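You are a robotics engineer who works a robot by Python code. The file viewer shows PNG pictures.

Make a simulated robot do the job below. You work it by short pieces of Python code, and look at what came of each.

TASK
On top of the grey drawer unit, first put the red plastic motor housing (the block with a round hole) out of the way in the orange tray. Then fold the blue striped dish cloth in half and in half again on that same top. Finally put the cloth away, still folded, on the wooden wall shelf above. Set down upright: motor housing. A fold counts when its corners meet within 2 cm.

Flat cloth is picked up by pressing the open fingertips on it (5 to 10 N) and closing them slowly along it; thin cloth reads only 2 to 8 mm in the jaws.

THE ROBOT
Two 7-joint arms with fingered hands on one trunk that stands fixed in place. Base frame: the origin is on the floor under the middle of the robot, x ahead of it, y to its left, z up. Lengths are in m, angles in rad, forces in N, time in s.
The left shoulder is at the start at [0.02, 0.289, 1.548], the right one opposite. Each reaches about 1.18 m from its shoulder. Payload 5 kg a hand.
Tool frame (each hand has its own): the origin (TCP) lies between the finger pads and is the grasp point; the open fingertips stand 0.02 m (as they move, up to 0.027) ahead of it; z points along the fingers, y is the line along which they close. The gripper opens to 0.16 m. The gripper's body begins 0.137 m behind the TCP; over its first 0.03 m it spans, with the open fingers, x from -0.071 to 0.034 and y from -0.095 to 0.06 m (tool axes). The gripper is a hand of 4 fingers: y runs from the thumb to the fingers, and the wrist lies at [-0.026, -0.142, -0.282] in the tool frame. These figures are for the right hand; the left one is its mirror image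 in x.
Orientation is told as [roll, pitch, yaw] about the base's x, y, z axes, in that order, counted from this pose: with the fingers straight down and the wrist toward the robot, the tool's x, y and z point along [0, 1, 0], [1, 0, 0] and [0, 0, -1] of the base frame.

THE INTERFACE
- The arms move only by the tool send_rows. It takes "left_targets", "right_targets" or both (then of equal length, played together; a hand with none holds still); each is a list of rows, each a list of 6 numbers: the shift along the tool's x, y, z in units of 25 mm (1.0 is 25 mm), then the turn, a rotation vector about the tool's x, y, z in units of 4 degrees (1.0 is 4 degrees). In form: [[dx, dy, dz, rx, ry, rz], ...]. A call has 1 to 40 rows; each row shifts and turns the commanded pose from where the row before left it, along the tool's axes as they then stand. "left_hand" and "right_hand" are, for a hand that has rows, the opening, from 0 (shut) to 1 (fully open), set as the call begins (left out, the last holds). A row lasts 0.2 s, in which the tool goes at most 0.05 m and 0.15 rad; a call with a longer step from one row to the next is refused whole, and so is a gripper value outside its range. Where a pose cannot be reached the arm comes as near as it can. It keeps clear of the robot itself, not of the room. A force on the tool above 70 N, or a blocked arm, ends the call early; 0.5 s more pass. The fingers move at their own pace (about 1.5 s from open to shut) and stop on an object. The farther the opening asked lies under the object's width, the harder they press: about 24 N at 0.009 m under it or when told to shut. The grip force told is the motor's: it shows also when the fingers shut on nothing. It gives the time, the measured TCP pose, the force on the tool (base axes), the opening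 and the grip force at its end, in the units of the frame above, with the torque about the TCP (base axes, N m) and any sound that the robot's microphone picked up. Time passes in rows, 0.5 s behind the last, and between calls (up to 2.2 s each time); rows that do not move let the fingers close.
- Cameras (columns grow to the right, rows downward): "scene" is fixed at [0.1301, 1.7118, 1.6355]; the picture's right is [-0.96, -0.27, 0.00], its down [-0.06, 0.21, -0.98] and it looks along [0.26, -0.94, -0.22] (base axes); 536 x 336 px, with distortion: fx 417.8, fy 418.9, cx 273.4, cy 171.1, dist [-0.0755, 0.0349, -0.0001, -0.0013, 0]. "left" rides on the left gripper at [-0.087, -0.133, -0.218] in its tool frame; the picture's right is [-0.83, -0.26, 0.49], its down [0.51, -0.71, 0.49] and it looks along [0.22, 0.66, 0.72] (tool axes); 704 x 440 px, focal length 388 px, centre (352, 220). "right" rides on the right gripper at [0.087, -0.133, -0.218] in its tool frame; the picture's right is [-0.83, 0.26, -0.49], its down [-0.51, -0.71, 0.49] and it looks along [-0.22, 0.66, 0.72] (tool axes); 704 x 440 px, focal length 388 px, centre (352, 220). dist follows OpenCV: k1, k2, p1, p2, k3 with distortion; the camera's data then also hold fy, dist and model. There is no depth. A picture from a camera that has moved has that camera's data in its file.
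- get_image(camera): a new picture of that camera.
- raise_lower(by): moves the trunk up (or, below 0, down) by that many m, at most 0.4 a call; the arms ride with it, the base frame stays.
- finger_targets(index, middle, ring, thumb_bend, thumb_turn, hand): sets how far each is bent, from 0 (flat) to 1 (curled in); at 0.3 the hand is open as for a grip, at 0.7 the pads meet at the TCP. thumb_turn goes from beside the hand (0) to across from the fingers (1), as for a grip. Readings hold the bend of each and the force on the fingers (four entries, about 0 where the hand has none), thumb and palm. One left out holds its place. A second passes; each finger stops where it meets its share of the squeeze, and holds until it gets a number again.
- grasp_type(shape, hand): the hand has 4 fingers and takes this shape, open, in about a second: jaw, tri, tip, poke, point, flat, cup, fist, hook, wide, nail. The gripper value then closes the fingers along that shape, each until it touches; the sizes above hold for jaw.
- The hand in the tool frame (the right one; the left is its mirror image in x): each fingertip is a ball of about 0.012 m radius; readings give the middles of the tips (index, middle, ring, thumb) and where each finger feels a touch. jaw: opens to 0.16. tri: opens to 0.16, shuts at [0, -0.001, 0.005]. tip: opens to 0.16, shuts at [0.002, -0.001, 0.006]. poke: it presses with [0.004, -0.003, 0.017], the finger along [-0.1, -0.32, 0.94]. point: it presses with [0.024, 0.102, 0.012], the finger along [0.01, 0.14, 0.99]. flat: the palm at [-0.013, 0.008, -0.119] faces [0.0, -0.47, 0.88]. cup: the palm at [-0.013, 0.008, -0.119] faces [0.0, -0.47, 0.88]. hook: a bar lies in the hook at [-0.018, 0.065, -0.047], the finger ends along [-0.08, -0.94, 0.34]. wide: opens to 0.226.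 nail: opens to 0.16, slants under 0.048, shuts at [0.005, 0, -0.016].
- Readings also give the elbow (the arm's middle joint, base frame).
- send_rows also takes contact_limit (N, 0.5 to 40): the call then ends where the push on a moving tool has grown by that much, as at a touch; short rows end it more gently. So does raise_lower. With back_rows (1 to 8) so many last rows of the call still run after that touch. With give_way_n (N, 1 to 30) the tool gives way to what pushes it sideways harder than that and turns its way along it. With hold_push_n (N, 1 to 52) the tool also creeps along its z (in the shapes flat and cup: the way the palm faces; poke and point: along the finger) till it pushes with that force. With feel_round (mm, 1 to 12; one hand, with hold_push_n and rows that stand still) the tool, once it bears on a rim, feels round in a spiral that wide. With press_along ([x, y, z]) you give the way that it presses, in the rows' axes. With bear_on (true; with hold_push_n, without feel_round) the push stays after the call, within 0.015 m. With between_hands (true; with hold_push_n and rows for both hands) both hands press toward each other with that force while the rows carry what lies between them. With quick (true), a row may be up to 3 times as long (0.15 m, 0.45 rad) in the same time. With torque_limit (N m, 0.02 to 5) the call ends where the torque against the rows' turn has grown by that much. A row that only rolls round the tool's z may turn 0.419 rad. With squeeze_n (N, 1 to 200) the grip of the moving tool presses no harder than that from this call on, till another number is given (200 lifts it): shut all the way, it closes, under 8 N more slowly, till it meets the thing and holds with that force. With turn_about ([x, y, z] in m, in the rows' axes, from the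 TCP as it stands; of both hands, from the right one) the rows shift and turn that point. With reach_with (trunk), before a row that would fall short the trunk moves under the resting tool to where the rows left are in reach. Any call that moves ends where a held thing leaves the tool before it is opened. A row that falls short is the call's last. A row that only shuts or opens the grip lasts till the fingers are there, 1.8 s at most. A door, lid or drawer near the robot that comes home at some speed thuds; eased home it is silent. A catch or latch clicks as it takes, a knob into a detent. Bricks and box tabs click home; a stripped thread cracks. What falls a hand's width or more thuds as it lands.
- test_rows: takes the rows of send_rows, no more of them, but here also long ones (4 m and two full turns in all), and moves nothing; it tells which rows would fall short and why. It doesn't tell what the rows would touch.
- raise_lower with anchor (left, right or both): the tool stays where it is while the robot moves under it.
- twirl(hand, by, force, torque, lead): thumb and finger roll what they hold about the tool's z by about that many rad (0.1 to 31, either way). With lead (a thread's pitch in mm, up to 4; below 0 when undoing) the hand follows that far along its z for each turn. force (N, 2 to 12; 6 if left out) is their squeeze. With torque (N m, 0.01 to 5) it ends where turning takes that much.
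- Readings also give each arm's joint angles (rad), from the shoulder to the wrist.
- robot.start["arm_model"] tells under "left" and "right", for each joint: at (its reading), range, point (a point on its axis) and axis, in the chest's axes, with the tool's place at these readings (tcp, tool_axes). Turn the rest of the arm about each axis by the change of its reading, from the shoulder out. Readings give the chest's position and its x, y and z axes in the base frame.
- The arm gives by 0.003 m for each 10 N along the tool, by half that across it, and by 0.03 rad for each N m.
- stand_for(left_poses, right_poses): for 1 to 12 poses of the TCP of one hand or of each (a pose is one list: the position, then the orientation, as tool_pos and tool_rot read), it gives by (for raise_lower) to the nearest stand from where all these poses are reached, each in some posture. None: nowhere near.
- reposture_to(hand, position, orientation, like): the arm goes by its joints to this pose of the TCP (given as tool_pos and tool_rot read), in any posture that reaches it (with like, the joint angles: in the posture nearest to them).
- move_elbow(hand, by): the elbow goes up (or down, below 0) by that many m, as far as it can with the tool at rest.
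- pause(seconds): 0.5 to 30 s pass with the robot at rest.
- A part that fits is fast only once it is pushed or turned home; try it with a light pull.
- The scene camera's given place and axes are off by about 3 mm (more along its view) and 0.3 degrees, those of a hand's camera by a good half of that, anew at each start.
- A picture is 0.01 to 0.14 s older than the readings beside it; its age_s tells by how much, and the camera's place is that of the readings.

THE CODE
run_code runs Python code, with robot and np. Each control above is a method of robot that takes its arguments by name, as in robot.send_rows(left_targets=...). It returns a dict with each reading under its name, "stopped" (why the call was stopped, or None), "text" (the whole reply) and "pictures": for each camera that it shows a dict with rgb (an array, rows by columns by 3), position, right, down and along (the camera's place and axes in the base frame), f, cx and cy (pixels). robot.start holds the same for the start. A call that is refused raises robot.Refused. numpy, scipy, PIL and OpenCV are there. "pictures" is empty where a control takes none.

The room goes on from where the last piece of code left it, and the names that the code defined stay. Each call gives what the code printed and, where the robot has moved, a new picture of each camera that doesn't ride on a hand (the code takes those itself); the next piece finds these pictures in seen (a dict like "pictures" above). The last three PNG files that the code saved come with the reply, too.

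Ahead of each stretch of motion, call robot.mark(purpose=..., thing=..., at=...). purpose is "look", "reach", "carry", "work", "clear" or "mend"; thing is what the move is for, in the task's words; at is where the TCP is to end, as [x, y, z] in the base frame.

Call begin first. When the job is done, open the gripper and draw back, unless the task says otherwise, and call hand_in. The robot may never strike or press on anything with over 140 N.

Request:
begin()

```text
The code runs in /workdir/runs/start0.
time_s: 0.0
left_tool_pos: [0.8252, 0.1444, 1.5063]
left_tool_rot: [0.002, 0.002, 0.0]
left_force: [0.8, 1.2, 0.6]
left_wrist_torque: [0.01, 0.0, -0.02]
left_width: 0.1595
left_finger_force: 0.1
left_shape: jaw
left_bend: [0.3, 0.3, 0.3, 0.3, 0.97]
left_finger forces: [0.0, 0.1, 0.1, 0.0, 0.0, 0.0]
left_fingertips: [[-0.0108, 0.0904, 0.0049], [0.0191, 0.0913, 0.006], [0.0498, 0.0931, -0.0006], [0.0003, -0.0922, 0.0034]]
left_joint angles: [2.599, -0.08, 0.164, 1.393, -0.23, -0.567, 0.332]
left_elbow: [0.2799, 0.2502, 1.9156]
right_tool_pos: [0.6641, -0.4754, 1.5577]
right_tool_rot: [0.002, 0.002, -0.001]
right_force: [0.4, -0.5, -0.4]
right_wrist_torque: [0.04, -0.02, -0.01]
right_width: 0.1592
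right_finger_force: 0.1
right_shape: jaw
right_bend: [0.3, 0.3, 0.3, 0.3, 0.97]
right_finger forces: [0.1, 0.0, 0.0, 0.0, 0.0, 0.0]
right_fingertips: [[0.011, 0.091, 0.0054], [-0.0193, 0.0916, 0.0057], [-0.0475, 0.0928, 0.0], [0.0005, -0.093, 0.003]]
right_joint angles: [2.974, 0.234, -0.265, 1.738, 0.073, -0.56, -0.412]
right_elbow: [0.1248, -0.4015, 1.969]
trunk travel left (down, up): [-0.55, 0.14]
chest position: [0.0111, -0.0019, 1.5474]
chest axes: [[1.0, 0.0, -0.0074], [0.0, 1.0, 0.0019], [0.0074, -0.0019, 1.0]]
at 0 s; pictures: scene
```

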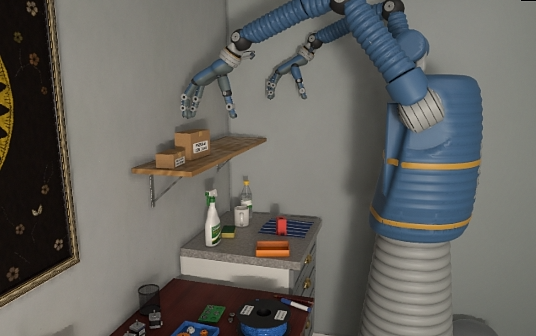

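```python
from PIL import Image
import numpy as np, cv2, json
print(robot.start.keys())
def save(img,name,scale=1,crop=None):
    im=Image.fromarray(img)
    if crop: im=im.crop(crop)
    if scale!=1: im=im.resize((int(im.width*scale),int(im.height*scale)),Image.LANCZOS)
    im.save(name)
P={}
for c in ['scene','left','right']:
    r=robot.get_image(camera=c)
    p=r['pictures'][c]; P[c]=p
    print(c,{k:v for k,v in p.items() if k!='rgb'})
save(P['scene']['rgb'],'s.png',4,(120,110,340,310))
save(P['left']['rgb'],'l.png',2)
save(P['right']['rgb'],'r.png',2)
print(robot.start['arm_model'])
```

```text
dict_keys(['stopped', 'text', 'time_s', 'left_tool_pos', 'left_tool_rot', 'left_force', 'left_wrist_torque', 'left_width', 'left_finger_force', 'left_shape', 'left_bend', 'left_finger forces', 'left_fingertips', 'left_joint angles', 'left_elbow', 'right_tool_pos', 'right_tool_rot', 'right_force', 'right_wrist_torque', 'right_width', 'right_finger_force', 'right_shape', 'right_bend', 'right_finger forces', 'right_fingertips', 'right_joint angles', 'right_elbow', 'trunk travel left (down, up)', 'chest position', 'chest axes', 'pictures', 'arm_model'])
scene {'position': array([0.1301, 1.7118, 1.6355]), 'right': array([-0.9636, -0.2674,  0.    ]), 'down': array([-0.0575,  0.2073, -0.9766]), 'along': array([ 0.2611, -0.941 , -0.2151]), 'f': 417.8, 'cx': 273.4, 'cy': 171.1, 'fy': 418.9, 'dist': array([-0.0755,  0.0349, -0.0001, -0.0013,  0.    ]), 'model': 'radial', 'age_s': 0.038}
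left {'position': array([0.692 , 0.0561, 1.724 ]), 'right': array([-0.2572, -0.8342, -0.4878]), 'down': array([-0.7104,  0.5054, -0.4898]), 'along': array([ 0.6551,  0.2205, -0.7226]), 'f': 388.1, 'cx': 352.0, 'cy': 220.0, 'age_s': 0.025}
right {'position': array([ 0.5303, -0.3897,  1.7755]), 'right': array([ 0.2602, -0.8345,  0.4857]), 'down': array([-0.7089, -0.5066, -0.4908]), 'along': array([ 0.6556, -0.2166, -0.7234]), 'f': 388.1, 'cx': 352.0, 'cy': 220.0, 'age_s': 0.05}
{'left': {'at': [2.59827, -0.08081, 0.16458, 1.39347, -0.23073, -0.56636, 0.33214], 'range': [[-1.15192, 2.96706], [-0.40143, 2.56563], [-2.56563, 2.56563], [0.03491, 2.51327], [-2.86234, 2.86234], [-2.00713, 2.00713], [-3.00197, 3.00197]], 'point': [[0.0086, 0.2113, 0.0006], [0.0086, 0.2921, 0.0004], [0.0769, 0.2815, 0.1154], [0.2654, 0.251, 0.3659], [0.3989, 0.2261, 0.3513], [0.6565, 0.1768, 0.2515], [0.6902, 0.1767, 0.208]], 'axis': [[0.0, -1.0, 0.0019], [-0.8598, 0.001, 0.5107], [-0.509, 0.0791, -0.8571], [0.1816, 0.9832, -0.0171], [-0.918, 0.1757, 0.3556], [-0.2574, -0.946, -0.197], [-0.6127, 0.0022, 0.7903]], 'slides': [False, False, False, False, False, False, False], 'tcp': [0.8028, 0.1496, -0.0284], 'tool_axes': [[-0.0003, 1.0, -0.003], [0.9999, 0.0004, 0.0137], [0.0137, -0.003, -0.9999]]}, 'right': {'at': [2.97422, 0.23422, -0.26564, 1.73765, 0.07261, -0.56095, -0.41207], 'range': [[-1.15192, 2.96706], [-0.40143, 2.56563], [-2.56563, 2.56563], [0.03491, 2.51327], [-2.86234, 2.86234], [-2.00713, 2.00713], [-3.00197, 3.00197]], 'point': [[0.0086, -0.2052, 0.0014], [0.0086, -0.2861, 0.0016], [0.0294, -0.3169, 0.1305], [0.1105, -0.3979, 0.4238], [0.2407, -0.4355, 0.4065], [0.4945, -0.4956, 0.3027], [0.5282, -0.4957, 0.2592]], 'axis': [[0.0, -1.0, 0.0019], [0.9872, -0.0003, -0.1593], [0.1549, -0.2303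, 0.9607], [0.2949, 0.9389, 0.1775], [0.9041, -0.2141, -0.3699], [-0.3166, -0.9169, -0.2431], [0.6128, -0.002, -0.7903]], 'slides': [False, False, False, False, False, False, False], 'tcp': [0.6408, -0.4699, 0.0227], 'tool_axes': [[0.0, 1.0, -0.0025], [0.9999, 0.0, 0.0138], [0.0138, -0.0025, -0.9999]]}}
at 0 s; pictures: s.png, l.png, r.png
```

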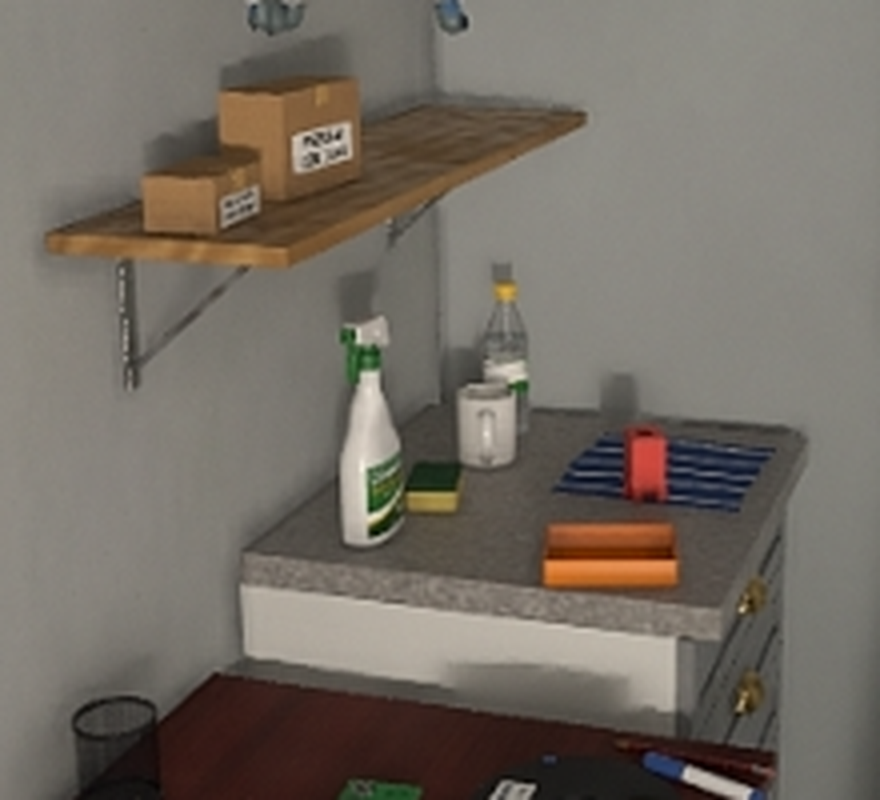

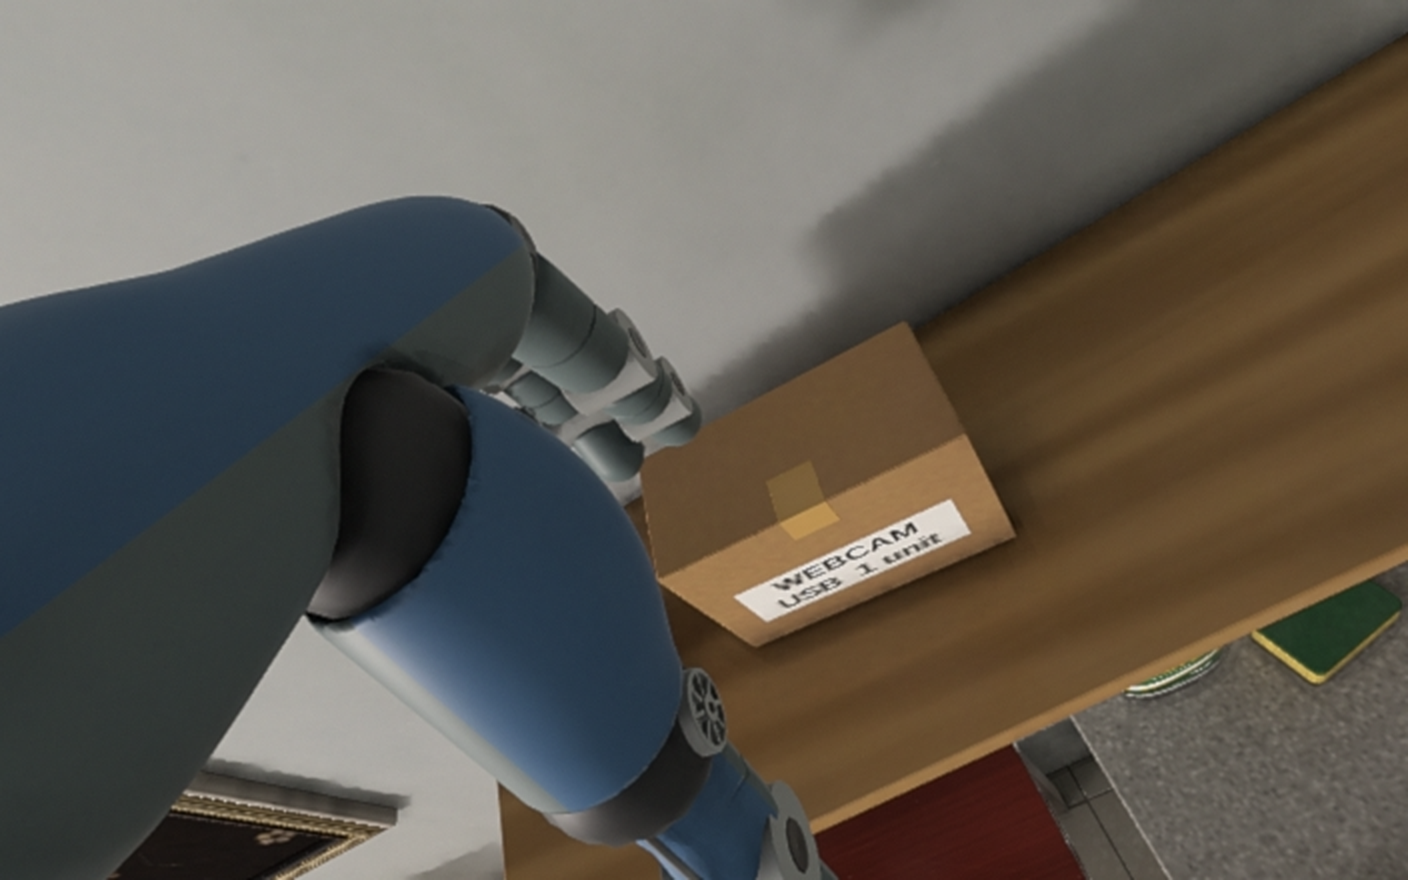

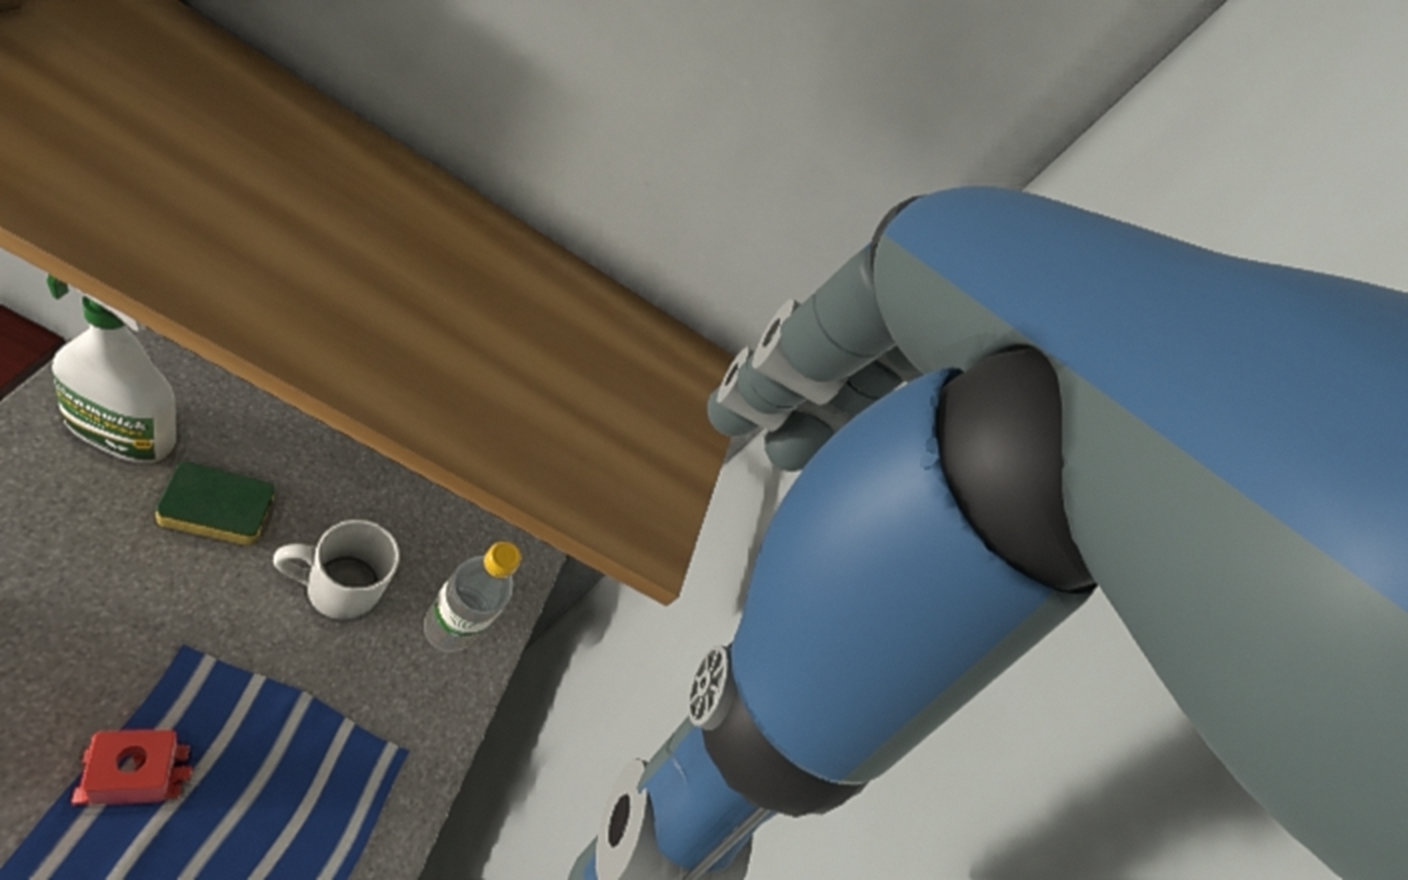

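```python
from scipy.spatial.transform import Rotation as Rot
np.set_printoptions(precision=4,suppress=True)
def Kd(p):
    K=np.array([[p['f'],0,p['cx']],[0,p.get('fy',p['f']),p['cy']],[0,0,1.]])
    d=np.array(p.get('dist',np.zeros(5)),float)
    return K,d
def ray(p,u,v):
    K,d=Kd(p)
    x,y=cv2.undistortPoints(np.array([[[u,v]]],float),K,d)[0,0]
    r=x*np.array(p['right'])+y*np.array(p['down'])+np.array(p['along'])
    return np.array(p['position']),r/np.linalg.norm(r)
def onz(p,u,v,z):
    o,r=ray(p,u,v); return o+r*(z-o[2])/r[2]
def proj(p,X):
    X=np.atleast_2d(X).astype(float)-p['position']
    C=np.stack([X@p['right'],X@p['down'],X@p['along']],1)
    K,d=Kd(p)
    uv,_=cv2.projectPoints(C,np.zeros(3),np.zeros(3),K,d)
    return uv[:,0,:]
def tri(*obs):
    A=np.zeros((3,3));b=np.zeros(3);R=[]
    for p,u,v in obs:
        o,r=ray(p,u,v);M=np.eye(3)-np.outer(r,r);A+=M;b+=M@o;R.append((o,M))
    X=np.linalg.solve(A,b)
    return X,[round(float(np.linalg.norm(M@(X-o))),4) for o,M in R]
from PIL import ImageDraw
def zoom(p,name,box,s,pts=None,step=10,gamma=1.0):
    img=p['rgb']
    if gamma!=1: img=(255*(img/255.)**gamma).astype(np.uint8)
    im=Image.fromarray(img).crop(box); im=im.resize((im.width*s,im.height*s),Image.BICUBIC)
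    d=ImageDraw.Draw(im)
    for u in range((box[0]//step+1)*step,box[2],step):
        x=(u-box[0]+.5)*s; d.line([x,0,x,6],fill='yellow'); d.text((x-8,8),str(u),fill='yellow')
    for v in range((box[1]//step+1)*step,box[3],step):
        y=(v-box[1]+.5)*s; d.line([0,y,6,y],fill='yellow'); d.text((8,y-5),str(v),fill='yellow')
    if pts is not None:
        for u,v in pts:
            x=(u-box[0]+.5)*s;y=(v-box[1]+.5)*s
            d.ellipse([x-3,y-3,x+3,y+3],outline='lime')
    im.save(name)
P0=dict(P)
zoom(P['scene'],'s.png',(230,195,330,275),12)
zoom(P['right'],'r.png',(0,300,240,440),6)
zoom(P['right'],'r2.png',(20,350,120,420),12)
```

```text
at 0 s; pictures: s.png, r.png, r2.png
```

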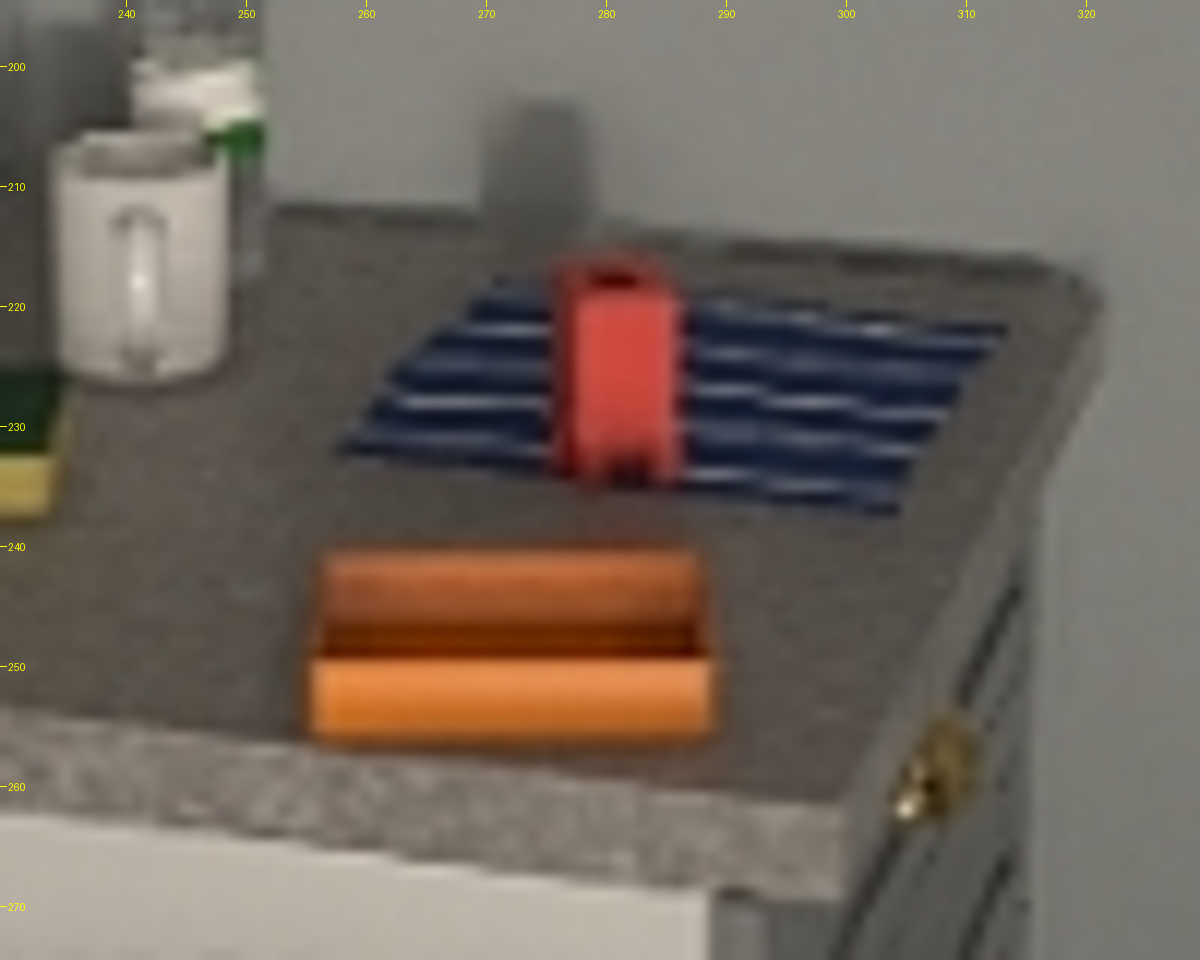

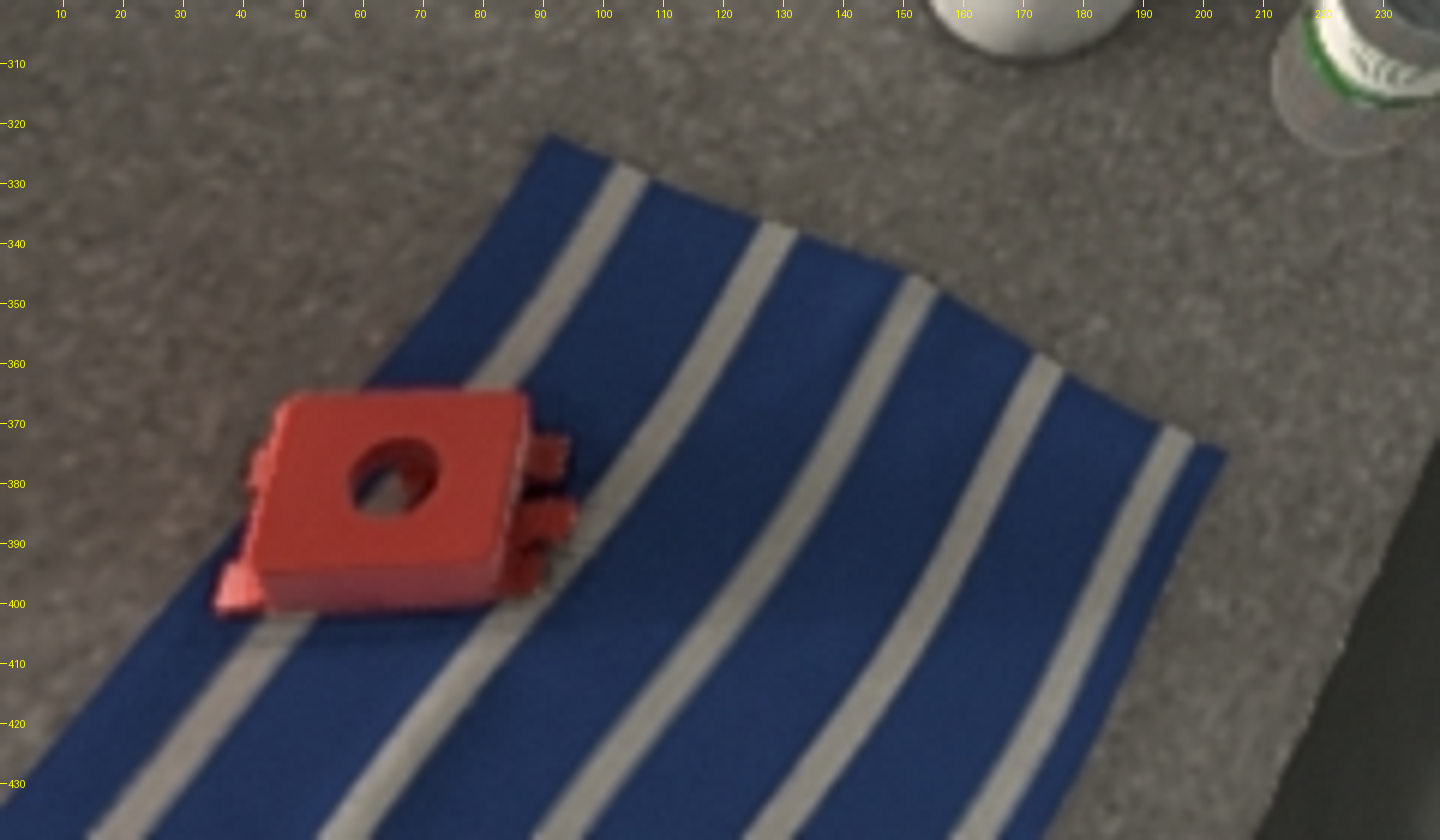

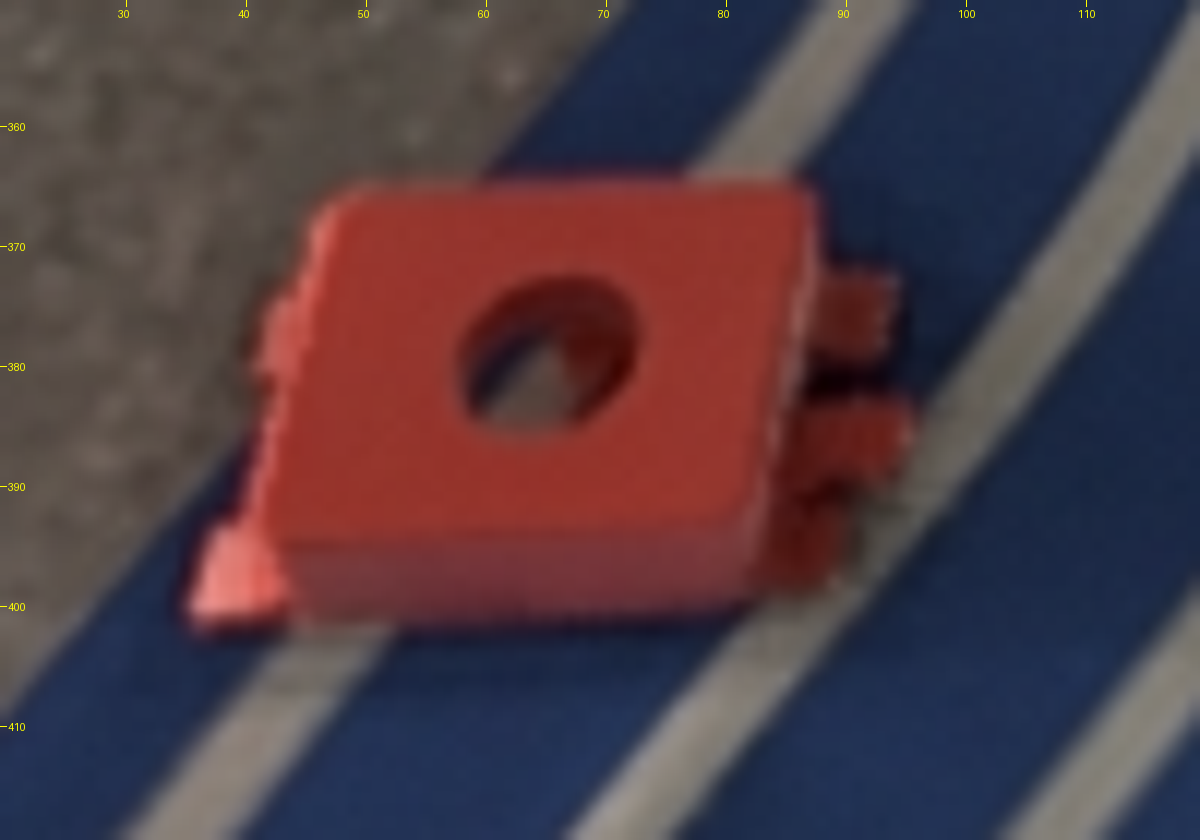

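```python
S,R_,L_=P0['scene'],P0['right'],P0['left']
print('cloth FL',tri((S,257.3,232.4),(R_,91.5,321.5)))
print('cloth FR',tri((S,270.5,217.5),(R_,204,375)))
print('hole',tri((S,280.3,217.6),(R_,65.2,379)))
print('bottle cap',tri((S,246.3,181),(R_,251,278)))
print('shelf front right corner',tri((S,266.5,138.5),(R_,339,297)))
zoom(S,'s.png',(120,120,280,220),8)
zoom(S,'s2.png',(170,170,330,290),8)
zoom(R_,'r.png',(0,100,400,440),3,step=20)
```

```text
cloth FL (array([ 0.7566, -0.227 ,  0.8645]), [0.0023, 0.0023])
cloth FR (array([ 0.7546, -0.4729,  0.8645]), [0.0011, 0.0011])
hole (array([ 0.6422, -0.2648,  0.9421]), [0.0004, 0.0004])
bottle cap (array([ 0.8908, -0.4471,  1.0772]), [0.0037, 0.0037])
shelf front right corner (array([ 0.8051, -0.5514,  1.3081]), [0.0069, 0.0069])
at 0 s; pictures: s.png, s2.png, r.png
```

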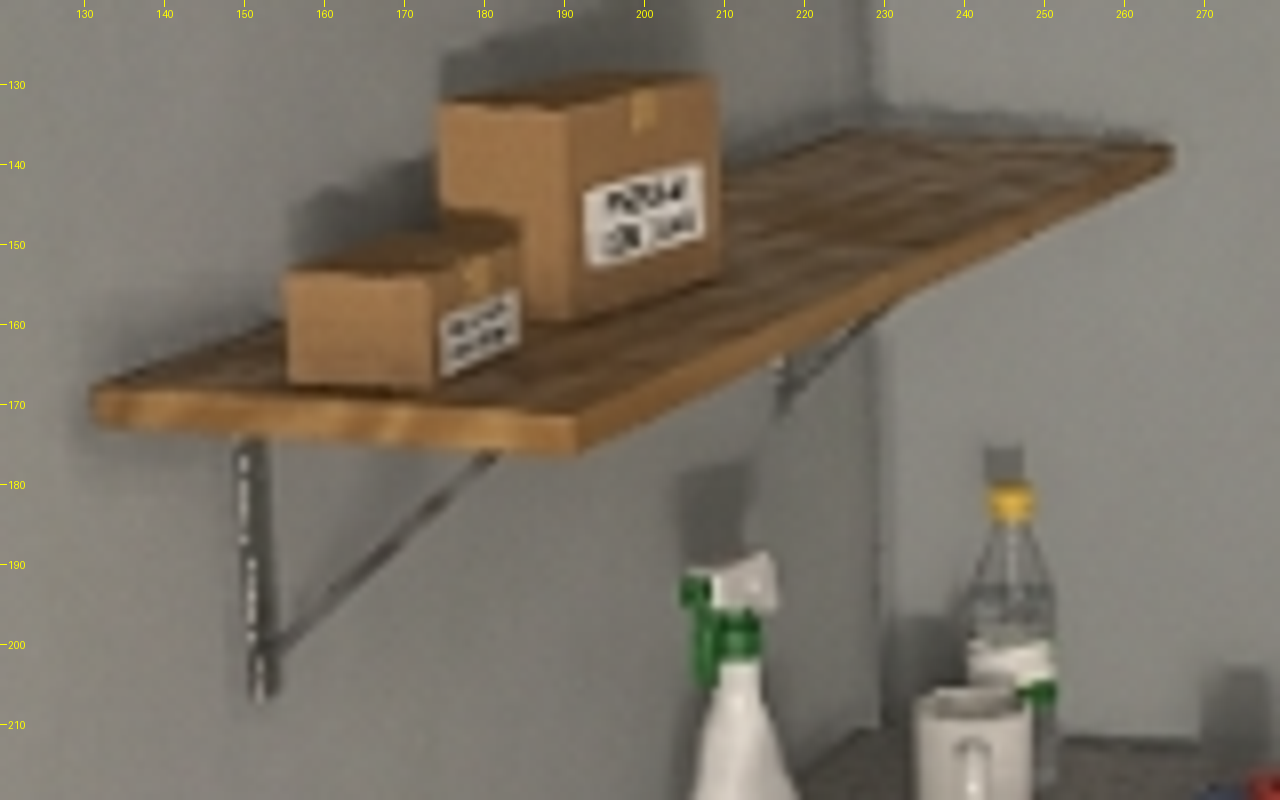

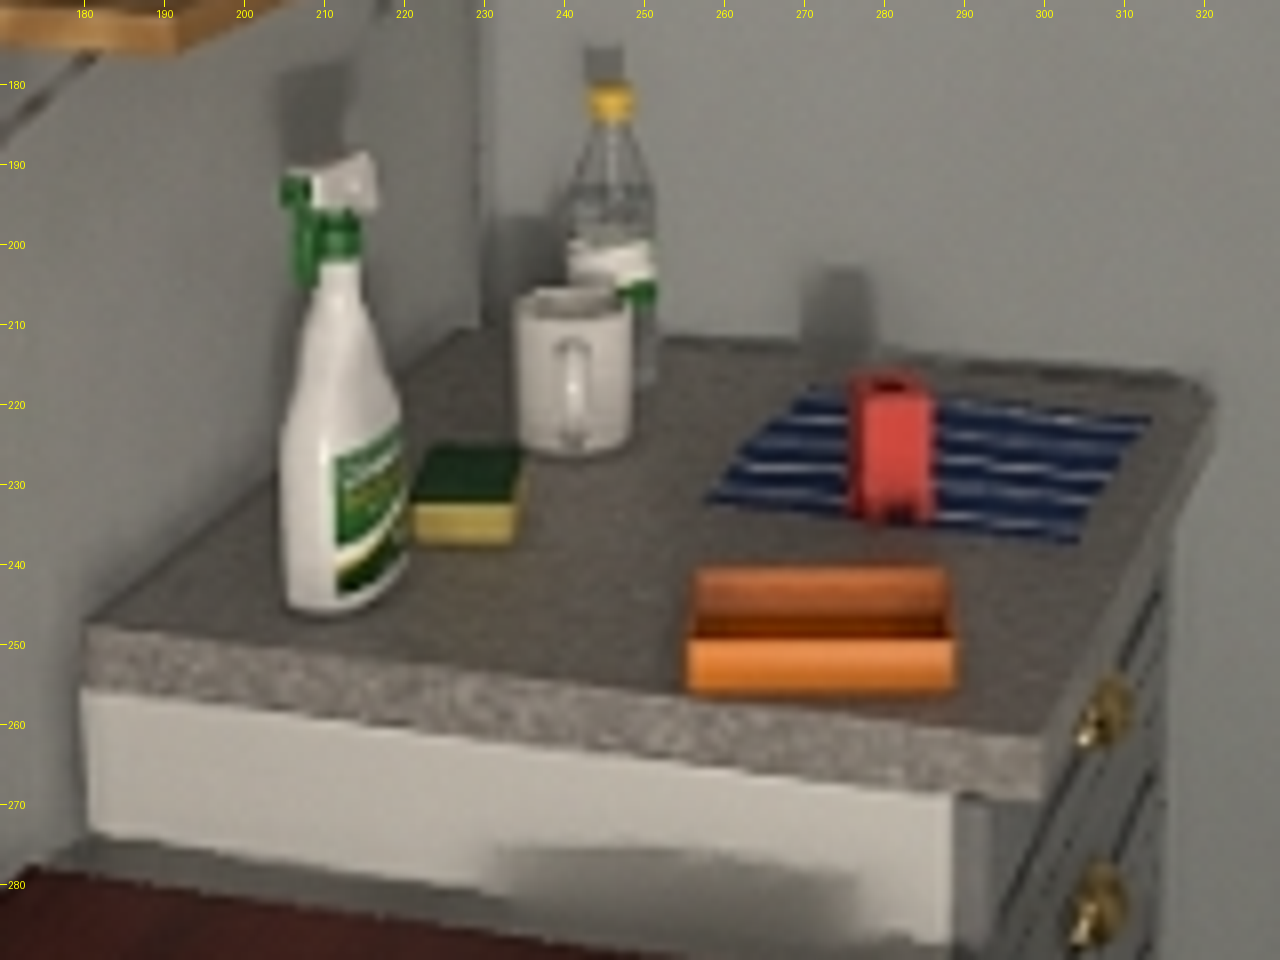

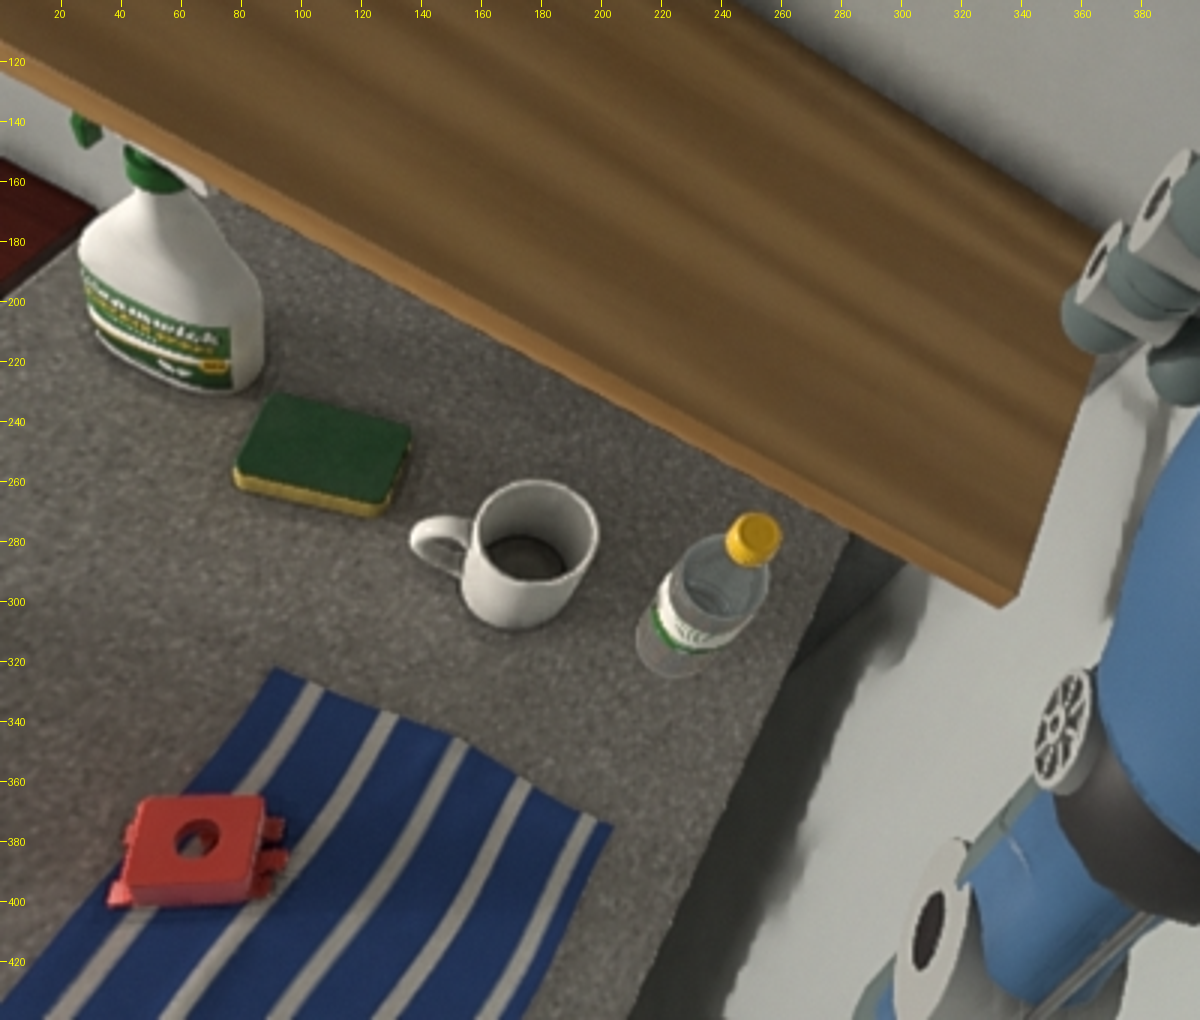

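```python
zt=0.863
for n,uv in dict(cNL=(304.3,237.2),cNR=(313.7,221.6),cFL=(257.3,232.4),cFR=(270.5,217.5),topNL=(299.5,261.5),topFL=(180.3,247.3),topNR=(321,219),topFR=(228,210.5),trayb1=(255.7,256.2),trayb2=(288.7,256.2),hb1=(277,235),hb2=(286,234.7)).items():
    print(n,onz(S,*uv,zt))
for h in (0.025,0.03,0.035):
  print(h,[onz(S,*uv,zt+h) for uv in [(255.3,249.3),(289,249.3),(287.7,240.4),(256.5,240.4)]])
print('housing top',[onz(R_,*uv,0.942) for uv in [(46.8,364.8),(87.5,364.3),(82.5,393.5),(41,394.8)]])
print('housing feet',[onz(R_,*uv,0.866) for uv in [(35.2,401.8),(88.5,398.5),(94,372),(42,374.5),(95.7,384),(44,401.8),(82,400)]])
print('edge', [onz(R_,*uv,zt) for uv in [(283,277),(212,438),(0,199),(25,180)]])
print('mug', onz(R_,171,294,zt),'bottle',onz(R_,225,312,zt),'sponge',onz(R_,105,255,zt+.02))
print('shelf corner',tri((S,266.2,137.3),(R_,339,297)),tri((S,266.2,139.7),(R_,333,302)))
for zs in (1.31,1.32):
  print(zs,[onz(R_,*uv,zs) for uv in [(339,297),(0,113),(365,180),(245,100)]],[onz(S,*uv,zs) for uv in [(191.5,171.5),(131,167.8),(266.2,137.3),(209.5,154.3),(190.5,159.5)]])
  print([onz(L_,*uv,zs) for uv in [(507,268),(379,323),(704,272),(408,411),(704,17)]])
```

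```text
cNL [ 0.5074 -0.228   0.863 ]
cNR [ 0.5035 -0.4725  0.863 ]
cFL [ 0.7551 -0.2295  0.863 ]
cFR [ 0.7546 -0.4768  0.863 ]
topNL [0.4707 0.0591 0.863 ]
topFL [1.0451 0.0575 0.863 ]
topNR [ 0.4713 -0.527   0.863 ]
topFR [ 1.037  -0.5332  0.863 ]
trayb1 [0.6716 0.0565 0.863 ]
trayb2 [0.5291 0.0171 0.863 ]
hb1 [ 0.6474 -0.2211  0.863 ]
hb2 [ 0.6042 -0.2373  0.863 ]
0.025 [array([0.6789, 0.0387, 0.888 ]), array([ 0.5325, -0.0018,  0.888 ]), array([ 0.5632, -0.1039,  0.888 ]), array([ 0.7063, -0.0643,  0.888 ])]
0.03 [array([0.6753, 0.0499, 0.893 ]), array([0.5298, 0.0097, 0.893 ]), array([ 0.5603, -0.0917,  0.893 ]), array([ 0.7024, -0.0525,  0.893 ])]
0.035 [array([0.6716, 0.0611, 0.898 ]), array([0.5271, 0.0212, 0.898 ]), array([ 0.5575, -0.0796,  0.898 ]), array([ 0.6986, -0.0406,  0.898 ])]
housing top [array([ 0.6509, -0.2276,  0.942 ]), array([ 0.675 , -0.2793,  0.942 ]), array([ 0.6332, -0.3009,  0.942 ]), array([ 0.6102, -0.2497,  0.942 ])]
housing feet [array([ 0.6052, -0.2366,  0.866 ]), array([ 0.639 , -0.3065,  0.866 ]), array([ 0.6808, -0.2871,  0.866 ]), array([ 0.6455, -0.2169,  0.866 ]), array([ 0.6642, -0.3022,  0.866 ]), array([ 0.6098, -0.2482,  0.866 ]), array([ 0.6332, -0.2987,  0.866 ])]
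edge [array([ 1.0531, -0.5373,  0.863 ]), array([ 0.6574, -0.5452,  0.863 ]), array([0.8977, 0.0658, 0.863 ]), array([0.9599, 0.0646, 0.863 ])]
mug [ 0.8793 -0.3232  0.863 ] bottle [ 0.898  -0.4478  0.863 ] sponge [ 0.8835 -0.1669  0.883 ]
shelf corner (array([ 0.8041, -0.5492,  1.3142]), [0.0045, 0.0045]) (array([ 0.8024, -0.5479,  1.3   ]), [0.0031, 0.0031])
1.31 [array([ 0.8118, -0.5505,  1.31  ]), array([ 0.8086, -0.082 ,  1.31  ]), array([ 1.0531, -0.5261,  1.31  ]), array([ 1.0601, -0.2775,  1.31  ])] [array([0.8086, 0.3735, 1.31  ]), array([1.0599, 0.3762, 1.31  ]), array([ 0.8045, -0.5649,  1.31  ]), array([0.8907, 0.0307, 1.31  ]), array([0.9167, 0.1646, 1.31  ])]
[array([0.8886, 0.0349, 1.31  ]), array([0.9015, 0.1946, 1.31  ]), array([ 0.8019, -0.1015,  1.31  ]), array([0.7994, 0.1958, 1.31  ]), array([ 1.0534, -0.3085,  1.31  ])]
1.32 [array([ 0.8058, -0.5471,  1.32  ]), array([ 0.8027, -0.0886,  1.32  ]), array([ 1.0419, -0.5231,  1.32  ]), array([ 1.0487, -0.2799,  1.32  ])] [array([0.7878, 0.4146, 1.32  ]), array([1.0313, 0.4172, 1.32  ]), array([ 0.7838, -0.495 ,  1.32  ]), array([0.8673, 0.0823, 1.32  ]), array([0.8926, 0.2122, 1.32  ])]
[array([0.8839, 0.0354, 1.32  ]), array([0.8965, 0.1913, 1.32  ]), array([ 0.7992, -0.0977,  1.32  ]), array([0.7969, 0.1924, 1.32  ]), array([ 1.0447, -0.2997,  1.32  ])]
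at 0 s; pictures: none, as the robot has not moved
```

```python
def onx(p,u,v,x):
    o,r=ray(p,u,v); return o+r*(x-o[0])/r[0]
print('wall corner',onx(R_,511,95,1.058),onx(R_,612,0,1.058),onx(S,229.5,200,1.058),onx(S,228,120,1.058))
R0=np.array([[0,1,0],[1,0,0],[0,0,-1.]]).T
def RM(rpy): return Rot.from_euler('xyz',rpy).as_matrix()@R0
def RPY(M): return Rot.from_matrix(M@R0.T).as_euler('xyz')
last=robot.start
def pose(h,r=None):
    r=r or last
    return np.array(r[h+'_tool_pos']),RM(r[h+'_tool_rot'])
def rows_from(p0,M0,poses):
    out=[];p,M=np.array(p0,float),M0
    for q,N in poses:
        d=M.T@(np.array(q)-p)/0.025
        w=Rot.from_matrix(M.T@N).as_rotvec()/np.radians(4)
        out.append([float(x) for x in np.r_[d,w]]);p,M=np.array(q,float),N
    return out
from scipy.interpolate import CubicSpline, PchipInterpolator
from scipy.spatial.transform import Slerp
def path(p0,M0,wps,step=0.035,astep=0.11,n=None,ease=True):
    """smooth path through waypoints [(pos,M)], eased at both ends"""
    ps=[np.array(p0,float)]+[np.array(w[0],float) for w in wps]; Ms=[M0]+[w[1] for w in wps]
    seg=[max(np.linalg.norm(ps[i+1]-ps[i])/step,np.linalg.norm(Rot.from_matrix(Ms[i].T@Ms[i+1]).as_rotvec())/astep,1e-3) for i in range(len(wps))]
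    t=np.r_[0,np.cumsum(seg)]
    f=PchipInterpolator(t,np.array(ps)) if len(ps)>2 else (lambda s: ps[0]+(ps[1]-ps[0])*s/t[-1])
    sl=Slerp(t,Rot.from_matrix(np.array(Ms)))
    if n is None: n=int(np.ceil(t[-1]))+(2 if ease else 0)
    w=np.ones(n)
    if ease and n>=4: w[0]=w[-1]=0.35; w[1]=w[-2]=0.75
    s=np.minimum(np.cumsum(w)/w.sum()*t[-1],t[-1])
    return [(np.array(f(x)),sl(x).as_matrix()) for x in s]
def show(r,hands=('left','right')):
    print('t',r['time_s'],'stopped:',r['stopped'])
    for h in hands:
        print(h,'pos',r[h+'_tool_pos'],'rot',r[h+'_tool_rot'],'F',r[h+'_force'],'T',r[h+'_wrist_torque'],'w',r[h+'_width'],'grip',r[h+'_finger_force'],'ff',r[h+'_finger forces'],'elbow',r[h+'_elbow'])
    for l in r['text'].split('\n'):
        if not l.startswith(('left_','right_','time_s','chest','trunk travel')): print('  >',l)
def send(L=None,R=None,**kw):
    global last
    a={}
    if L is not None: a['left_targets']=rows_from(*pose('left'),L)
    if R is not None: a['right_targets']=rows_from(*pose('right'),R)
    last=robot.send_rows(**a,**kw); show(last,[h for h,x in (('left',L),('right',R)) if x is not None]); return last
def test(L=None,R=None):
    a={}
    if L is not None: a['left_targets']=rows_from(*pose('left'),L)
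    if R is not None: a['right_targets']=rows_from(*pose('right'),R)
    print(robot.test_rows(**a)['text'])
def pic(c): return robot.get_image(camera=c)['pictures'][c]
yawH=np.arctan2(0.0218,0.0412); print(np.degrees(yawH))
MH=RM([0,0,yawH])
pa=path(*pose('right'),[((0.60,-0.38,1.33),RM([0,0,yawH*0.55])),((0.625,-0.275,1.07),MH)],step=0.04)
print(len(pa))
test(R=pa+[((0.642,-0.264,0.92),MH),((0.642,-0.264,1.0),MH),((0.616,-0.02,1.0),RM([0,0,0.27])),((0.616,-0.02,0.92),RM([0,0,0.27]))])
```

```text
wall corner [ 1.058  -0.6003  1.5803] [ 1.058  -0.599   1.7242] [ 1.058  -0.6143  0.9041] [ 1.058  -0.6199  1.3972]
27.88449035315089
16
every row is in reach
right fingertips at the last pose, as now bent (base frame): [[0.699, 0.015, 0.916], [0.708, -0.014, 0.915], [0.717, -0.041, 0.921], [0.525, -0.045, 0.918]]
at 0 s; pictures: scene
```

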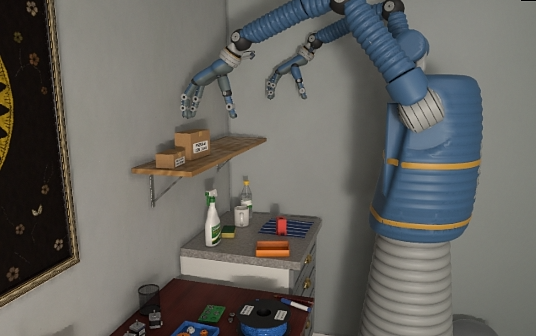

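```python
robot.mark(purpose='reach',thing='red plastic motor housing',at=[0.642,-0.264,0.92])
pa=path(*pose('right'),[((0.62,-0.41,1.40),RM([0,0,yawH*0.35])),((0.605,-0.32,1.22),RM([0,0,yawH*0.7]))],step=0.04)
r=send(R=pa,right_hand=0.6)
print(r['right_joint angles'],r['right_fingertips'],r['chest position'])
p1=pic('right'); save(p1['rgb'],'r.png',2)
```

```text
t 3.8 stopped: None
right pos [0.6029, -0.3206, 1.222] rot [0.001, 0.001, 0.338] F [-0.1, 0.5, -0.7] T [-0.01, -0.01, -0.02] w 0.0965 grip 0.1 ff [0.0, 0.0, 0.1, 0.0, 0.1, 0.0] elbow [0.2721, -0.4889, 1.8615]
  > right joints allow a turn about the tool's z of: [1.047, -3.491]
[2.55, 0.459, 0.01, 2.182, -0.089, 0.209, -0.611] [[0.0101, 0.0605, 0.0052], [-0.0203, 0.0614, 0.0064], [-0.0474, 0.0608, -0.0001], [0.0, -0.0624, 0.0043]] [0.0112, -0.0014, 1.5474]
at 4 s; pictures: scene, r.png
```

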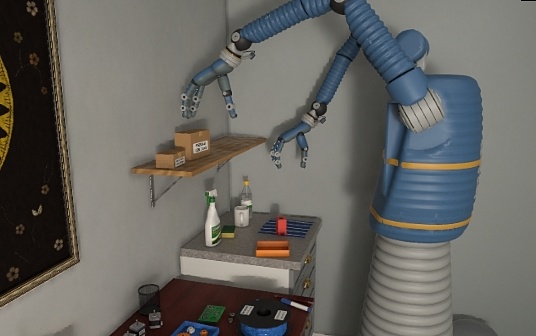

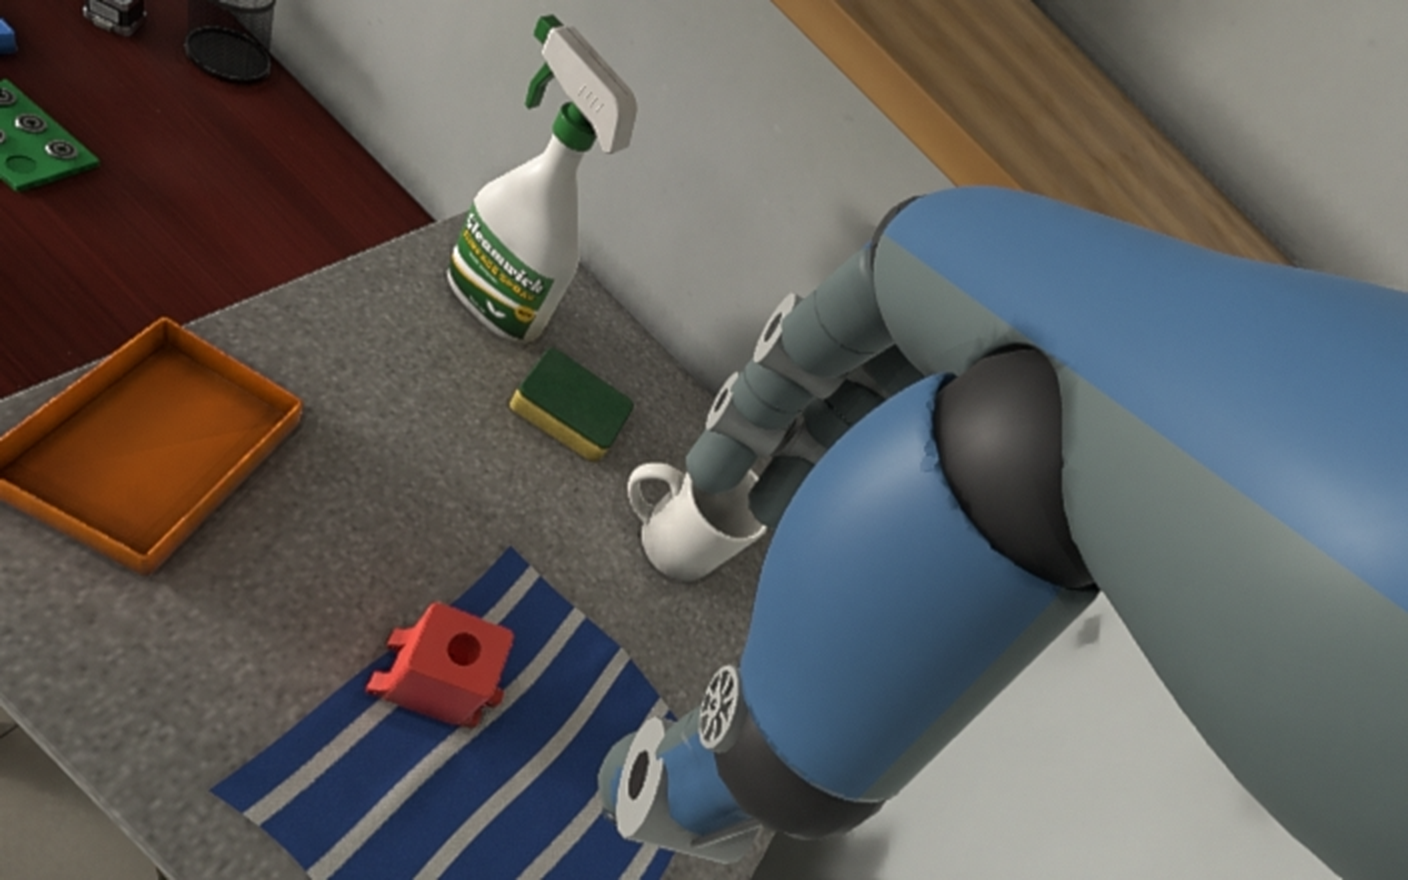

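```python
zoom(p1,'r.png',(170,285,280,375),10)
zoom(p1,'r2.png',(0,140,170,300),6)
AM=robot.start['arm_model']
def fk(h,q,r=None):
    r=r or last
    m=AM[h];T=np.eye(4);pts=[];axs=[]
    for i in range(7):
        a=np.array(m['axis'][i]);a=a/np.linalg.norm(a);c=np.array(m['point'][i])
        pts.append(T[:3,:3]@c+T[:3,3]);axs.append(T[:3,:3]@a)
        Q=Rot.from_rotvec(a*(q[i]-m['at'][i])).as_matrix();U=np.eye(4);U[:3,:3]=Q;U[:3,3]=c-Q@c
        T=T@U
    tcp=T[:3,:3]@np.array(m['tcp'])+T[:3,3];M=T[:3,:3]@np.array(m['tool_axes']).T
    C=np.array(r['chest axes']).T;c0=np.array(r['chest position'])
    return C@tcp+c0,C@M,np.array(pts)@C.T+c0,np.array(axs)@C.T
def sim(h,q,poses,r=None,W=None):
    q=np.array(q,float);out=[]
    W=np.ones(7) if W is None else W
    for p,M in poses:
        for it in range(8):
            t,N,pts,axs=fk(h,q,r)
            e=np.r_[np.array(p)-t,Rot.from_matrix(M@N.T).as_rotvec()]
            J=np.vstack([np.cross(axs,t-pts).T,axs.T])*W
            q=q+W*(J.T@np.linalg.solve(J@J.T+1e-5*np.eye(6),e))
        out.append((q.copy(),fk(h,q,r)[2][3]))
    return out
print(fk('right',last['right_joint angles'])[0],fk('right',last['right_joint angles'])[2][3])
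o=sim('right',robot.start['right_joint angles'],pa); print(o[-1])
pb=path(*pose('right'),[((0.642,-0.264,1.0),MH),((0.642,-0.264,0.92),MH)])
for q,e in sim('right',last['right_joint angles'],pb): print(q,e)
```

```text
[ 0.5939 -0.318   1.2275] [ 0.2722 -0.4852  1.8621]
(array([ 2.5185,  0.4686,  0.026 ,  2.1423, -0.0647,  0.1883, -0.6441]), array([ 0.281 , -0.4886,  1.8527]))
[ 2.4933  0.462   0.0344  2.1363 -0.0955  0.2024 -0.613 ] [ 0.2894 -0.4857  1.8471]
[ 2.4232  0.4606  0.0675  2.1095 -0.1055  0.2324 -0.6182] [ 0.3102 -0.4841  1.8282]
[ 2.3315  0.4586  0.1088  2.0696 -0.1218  0.2665 -0.6259] [ 0.3352 -0.482   1.8012]
[ 2.242   0.4575  0.147   2.0256 -0.1422  0.294  -0.6344] [ 0.3571 -0.4804  1.7726]
[ 2.1546  0.4585  0.1825  1.9782 -0.1672  0.3154 -0.6434] [ 0.3755 -0.4797  1.7427]
[ 2.0692  0.4627  0.216   1.9282 -0.1974  0.3309 -0.653 ] [ 0.3904 -0.4804  1.7117]
[ 1.9853  0.471   0.2486  1.8761 -0.2336  0.3409 -0.6629] [ 0.4016 -0.4828  1.6798]
[ 1.9028  0.4814  0.2796  1.8238 -0.2711  0.3498 -0.6705] [ 0.4096 -0.486   1.6477]
[ 1.8211  0.4844  0.3076  1.7705 -0.2964  0.3656 -0.6707] [ 0.4161 -0.4864  1.6158]
[ 1.7588  0.4855  0.3303  1.7262 -0.317   0.3737 -0.6691] [ 0.4197 -0.4862  1.5912]
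[ 1.7296  0.4856  0.3413  1.7042 -0.3273  0.3764 -0.6676] [ 0.4209 -0.4859  1.5797]
at 4 s; pictures: r.png, r2.png
```

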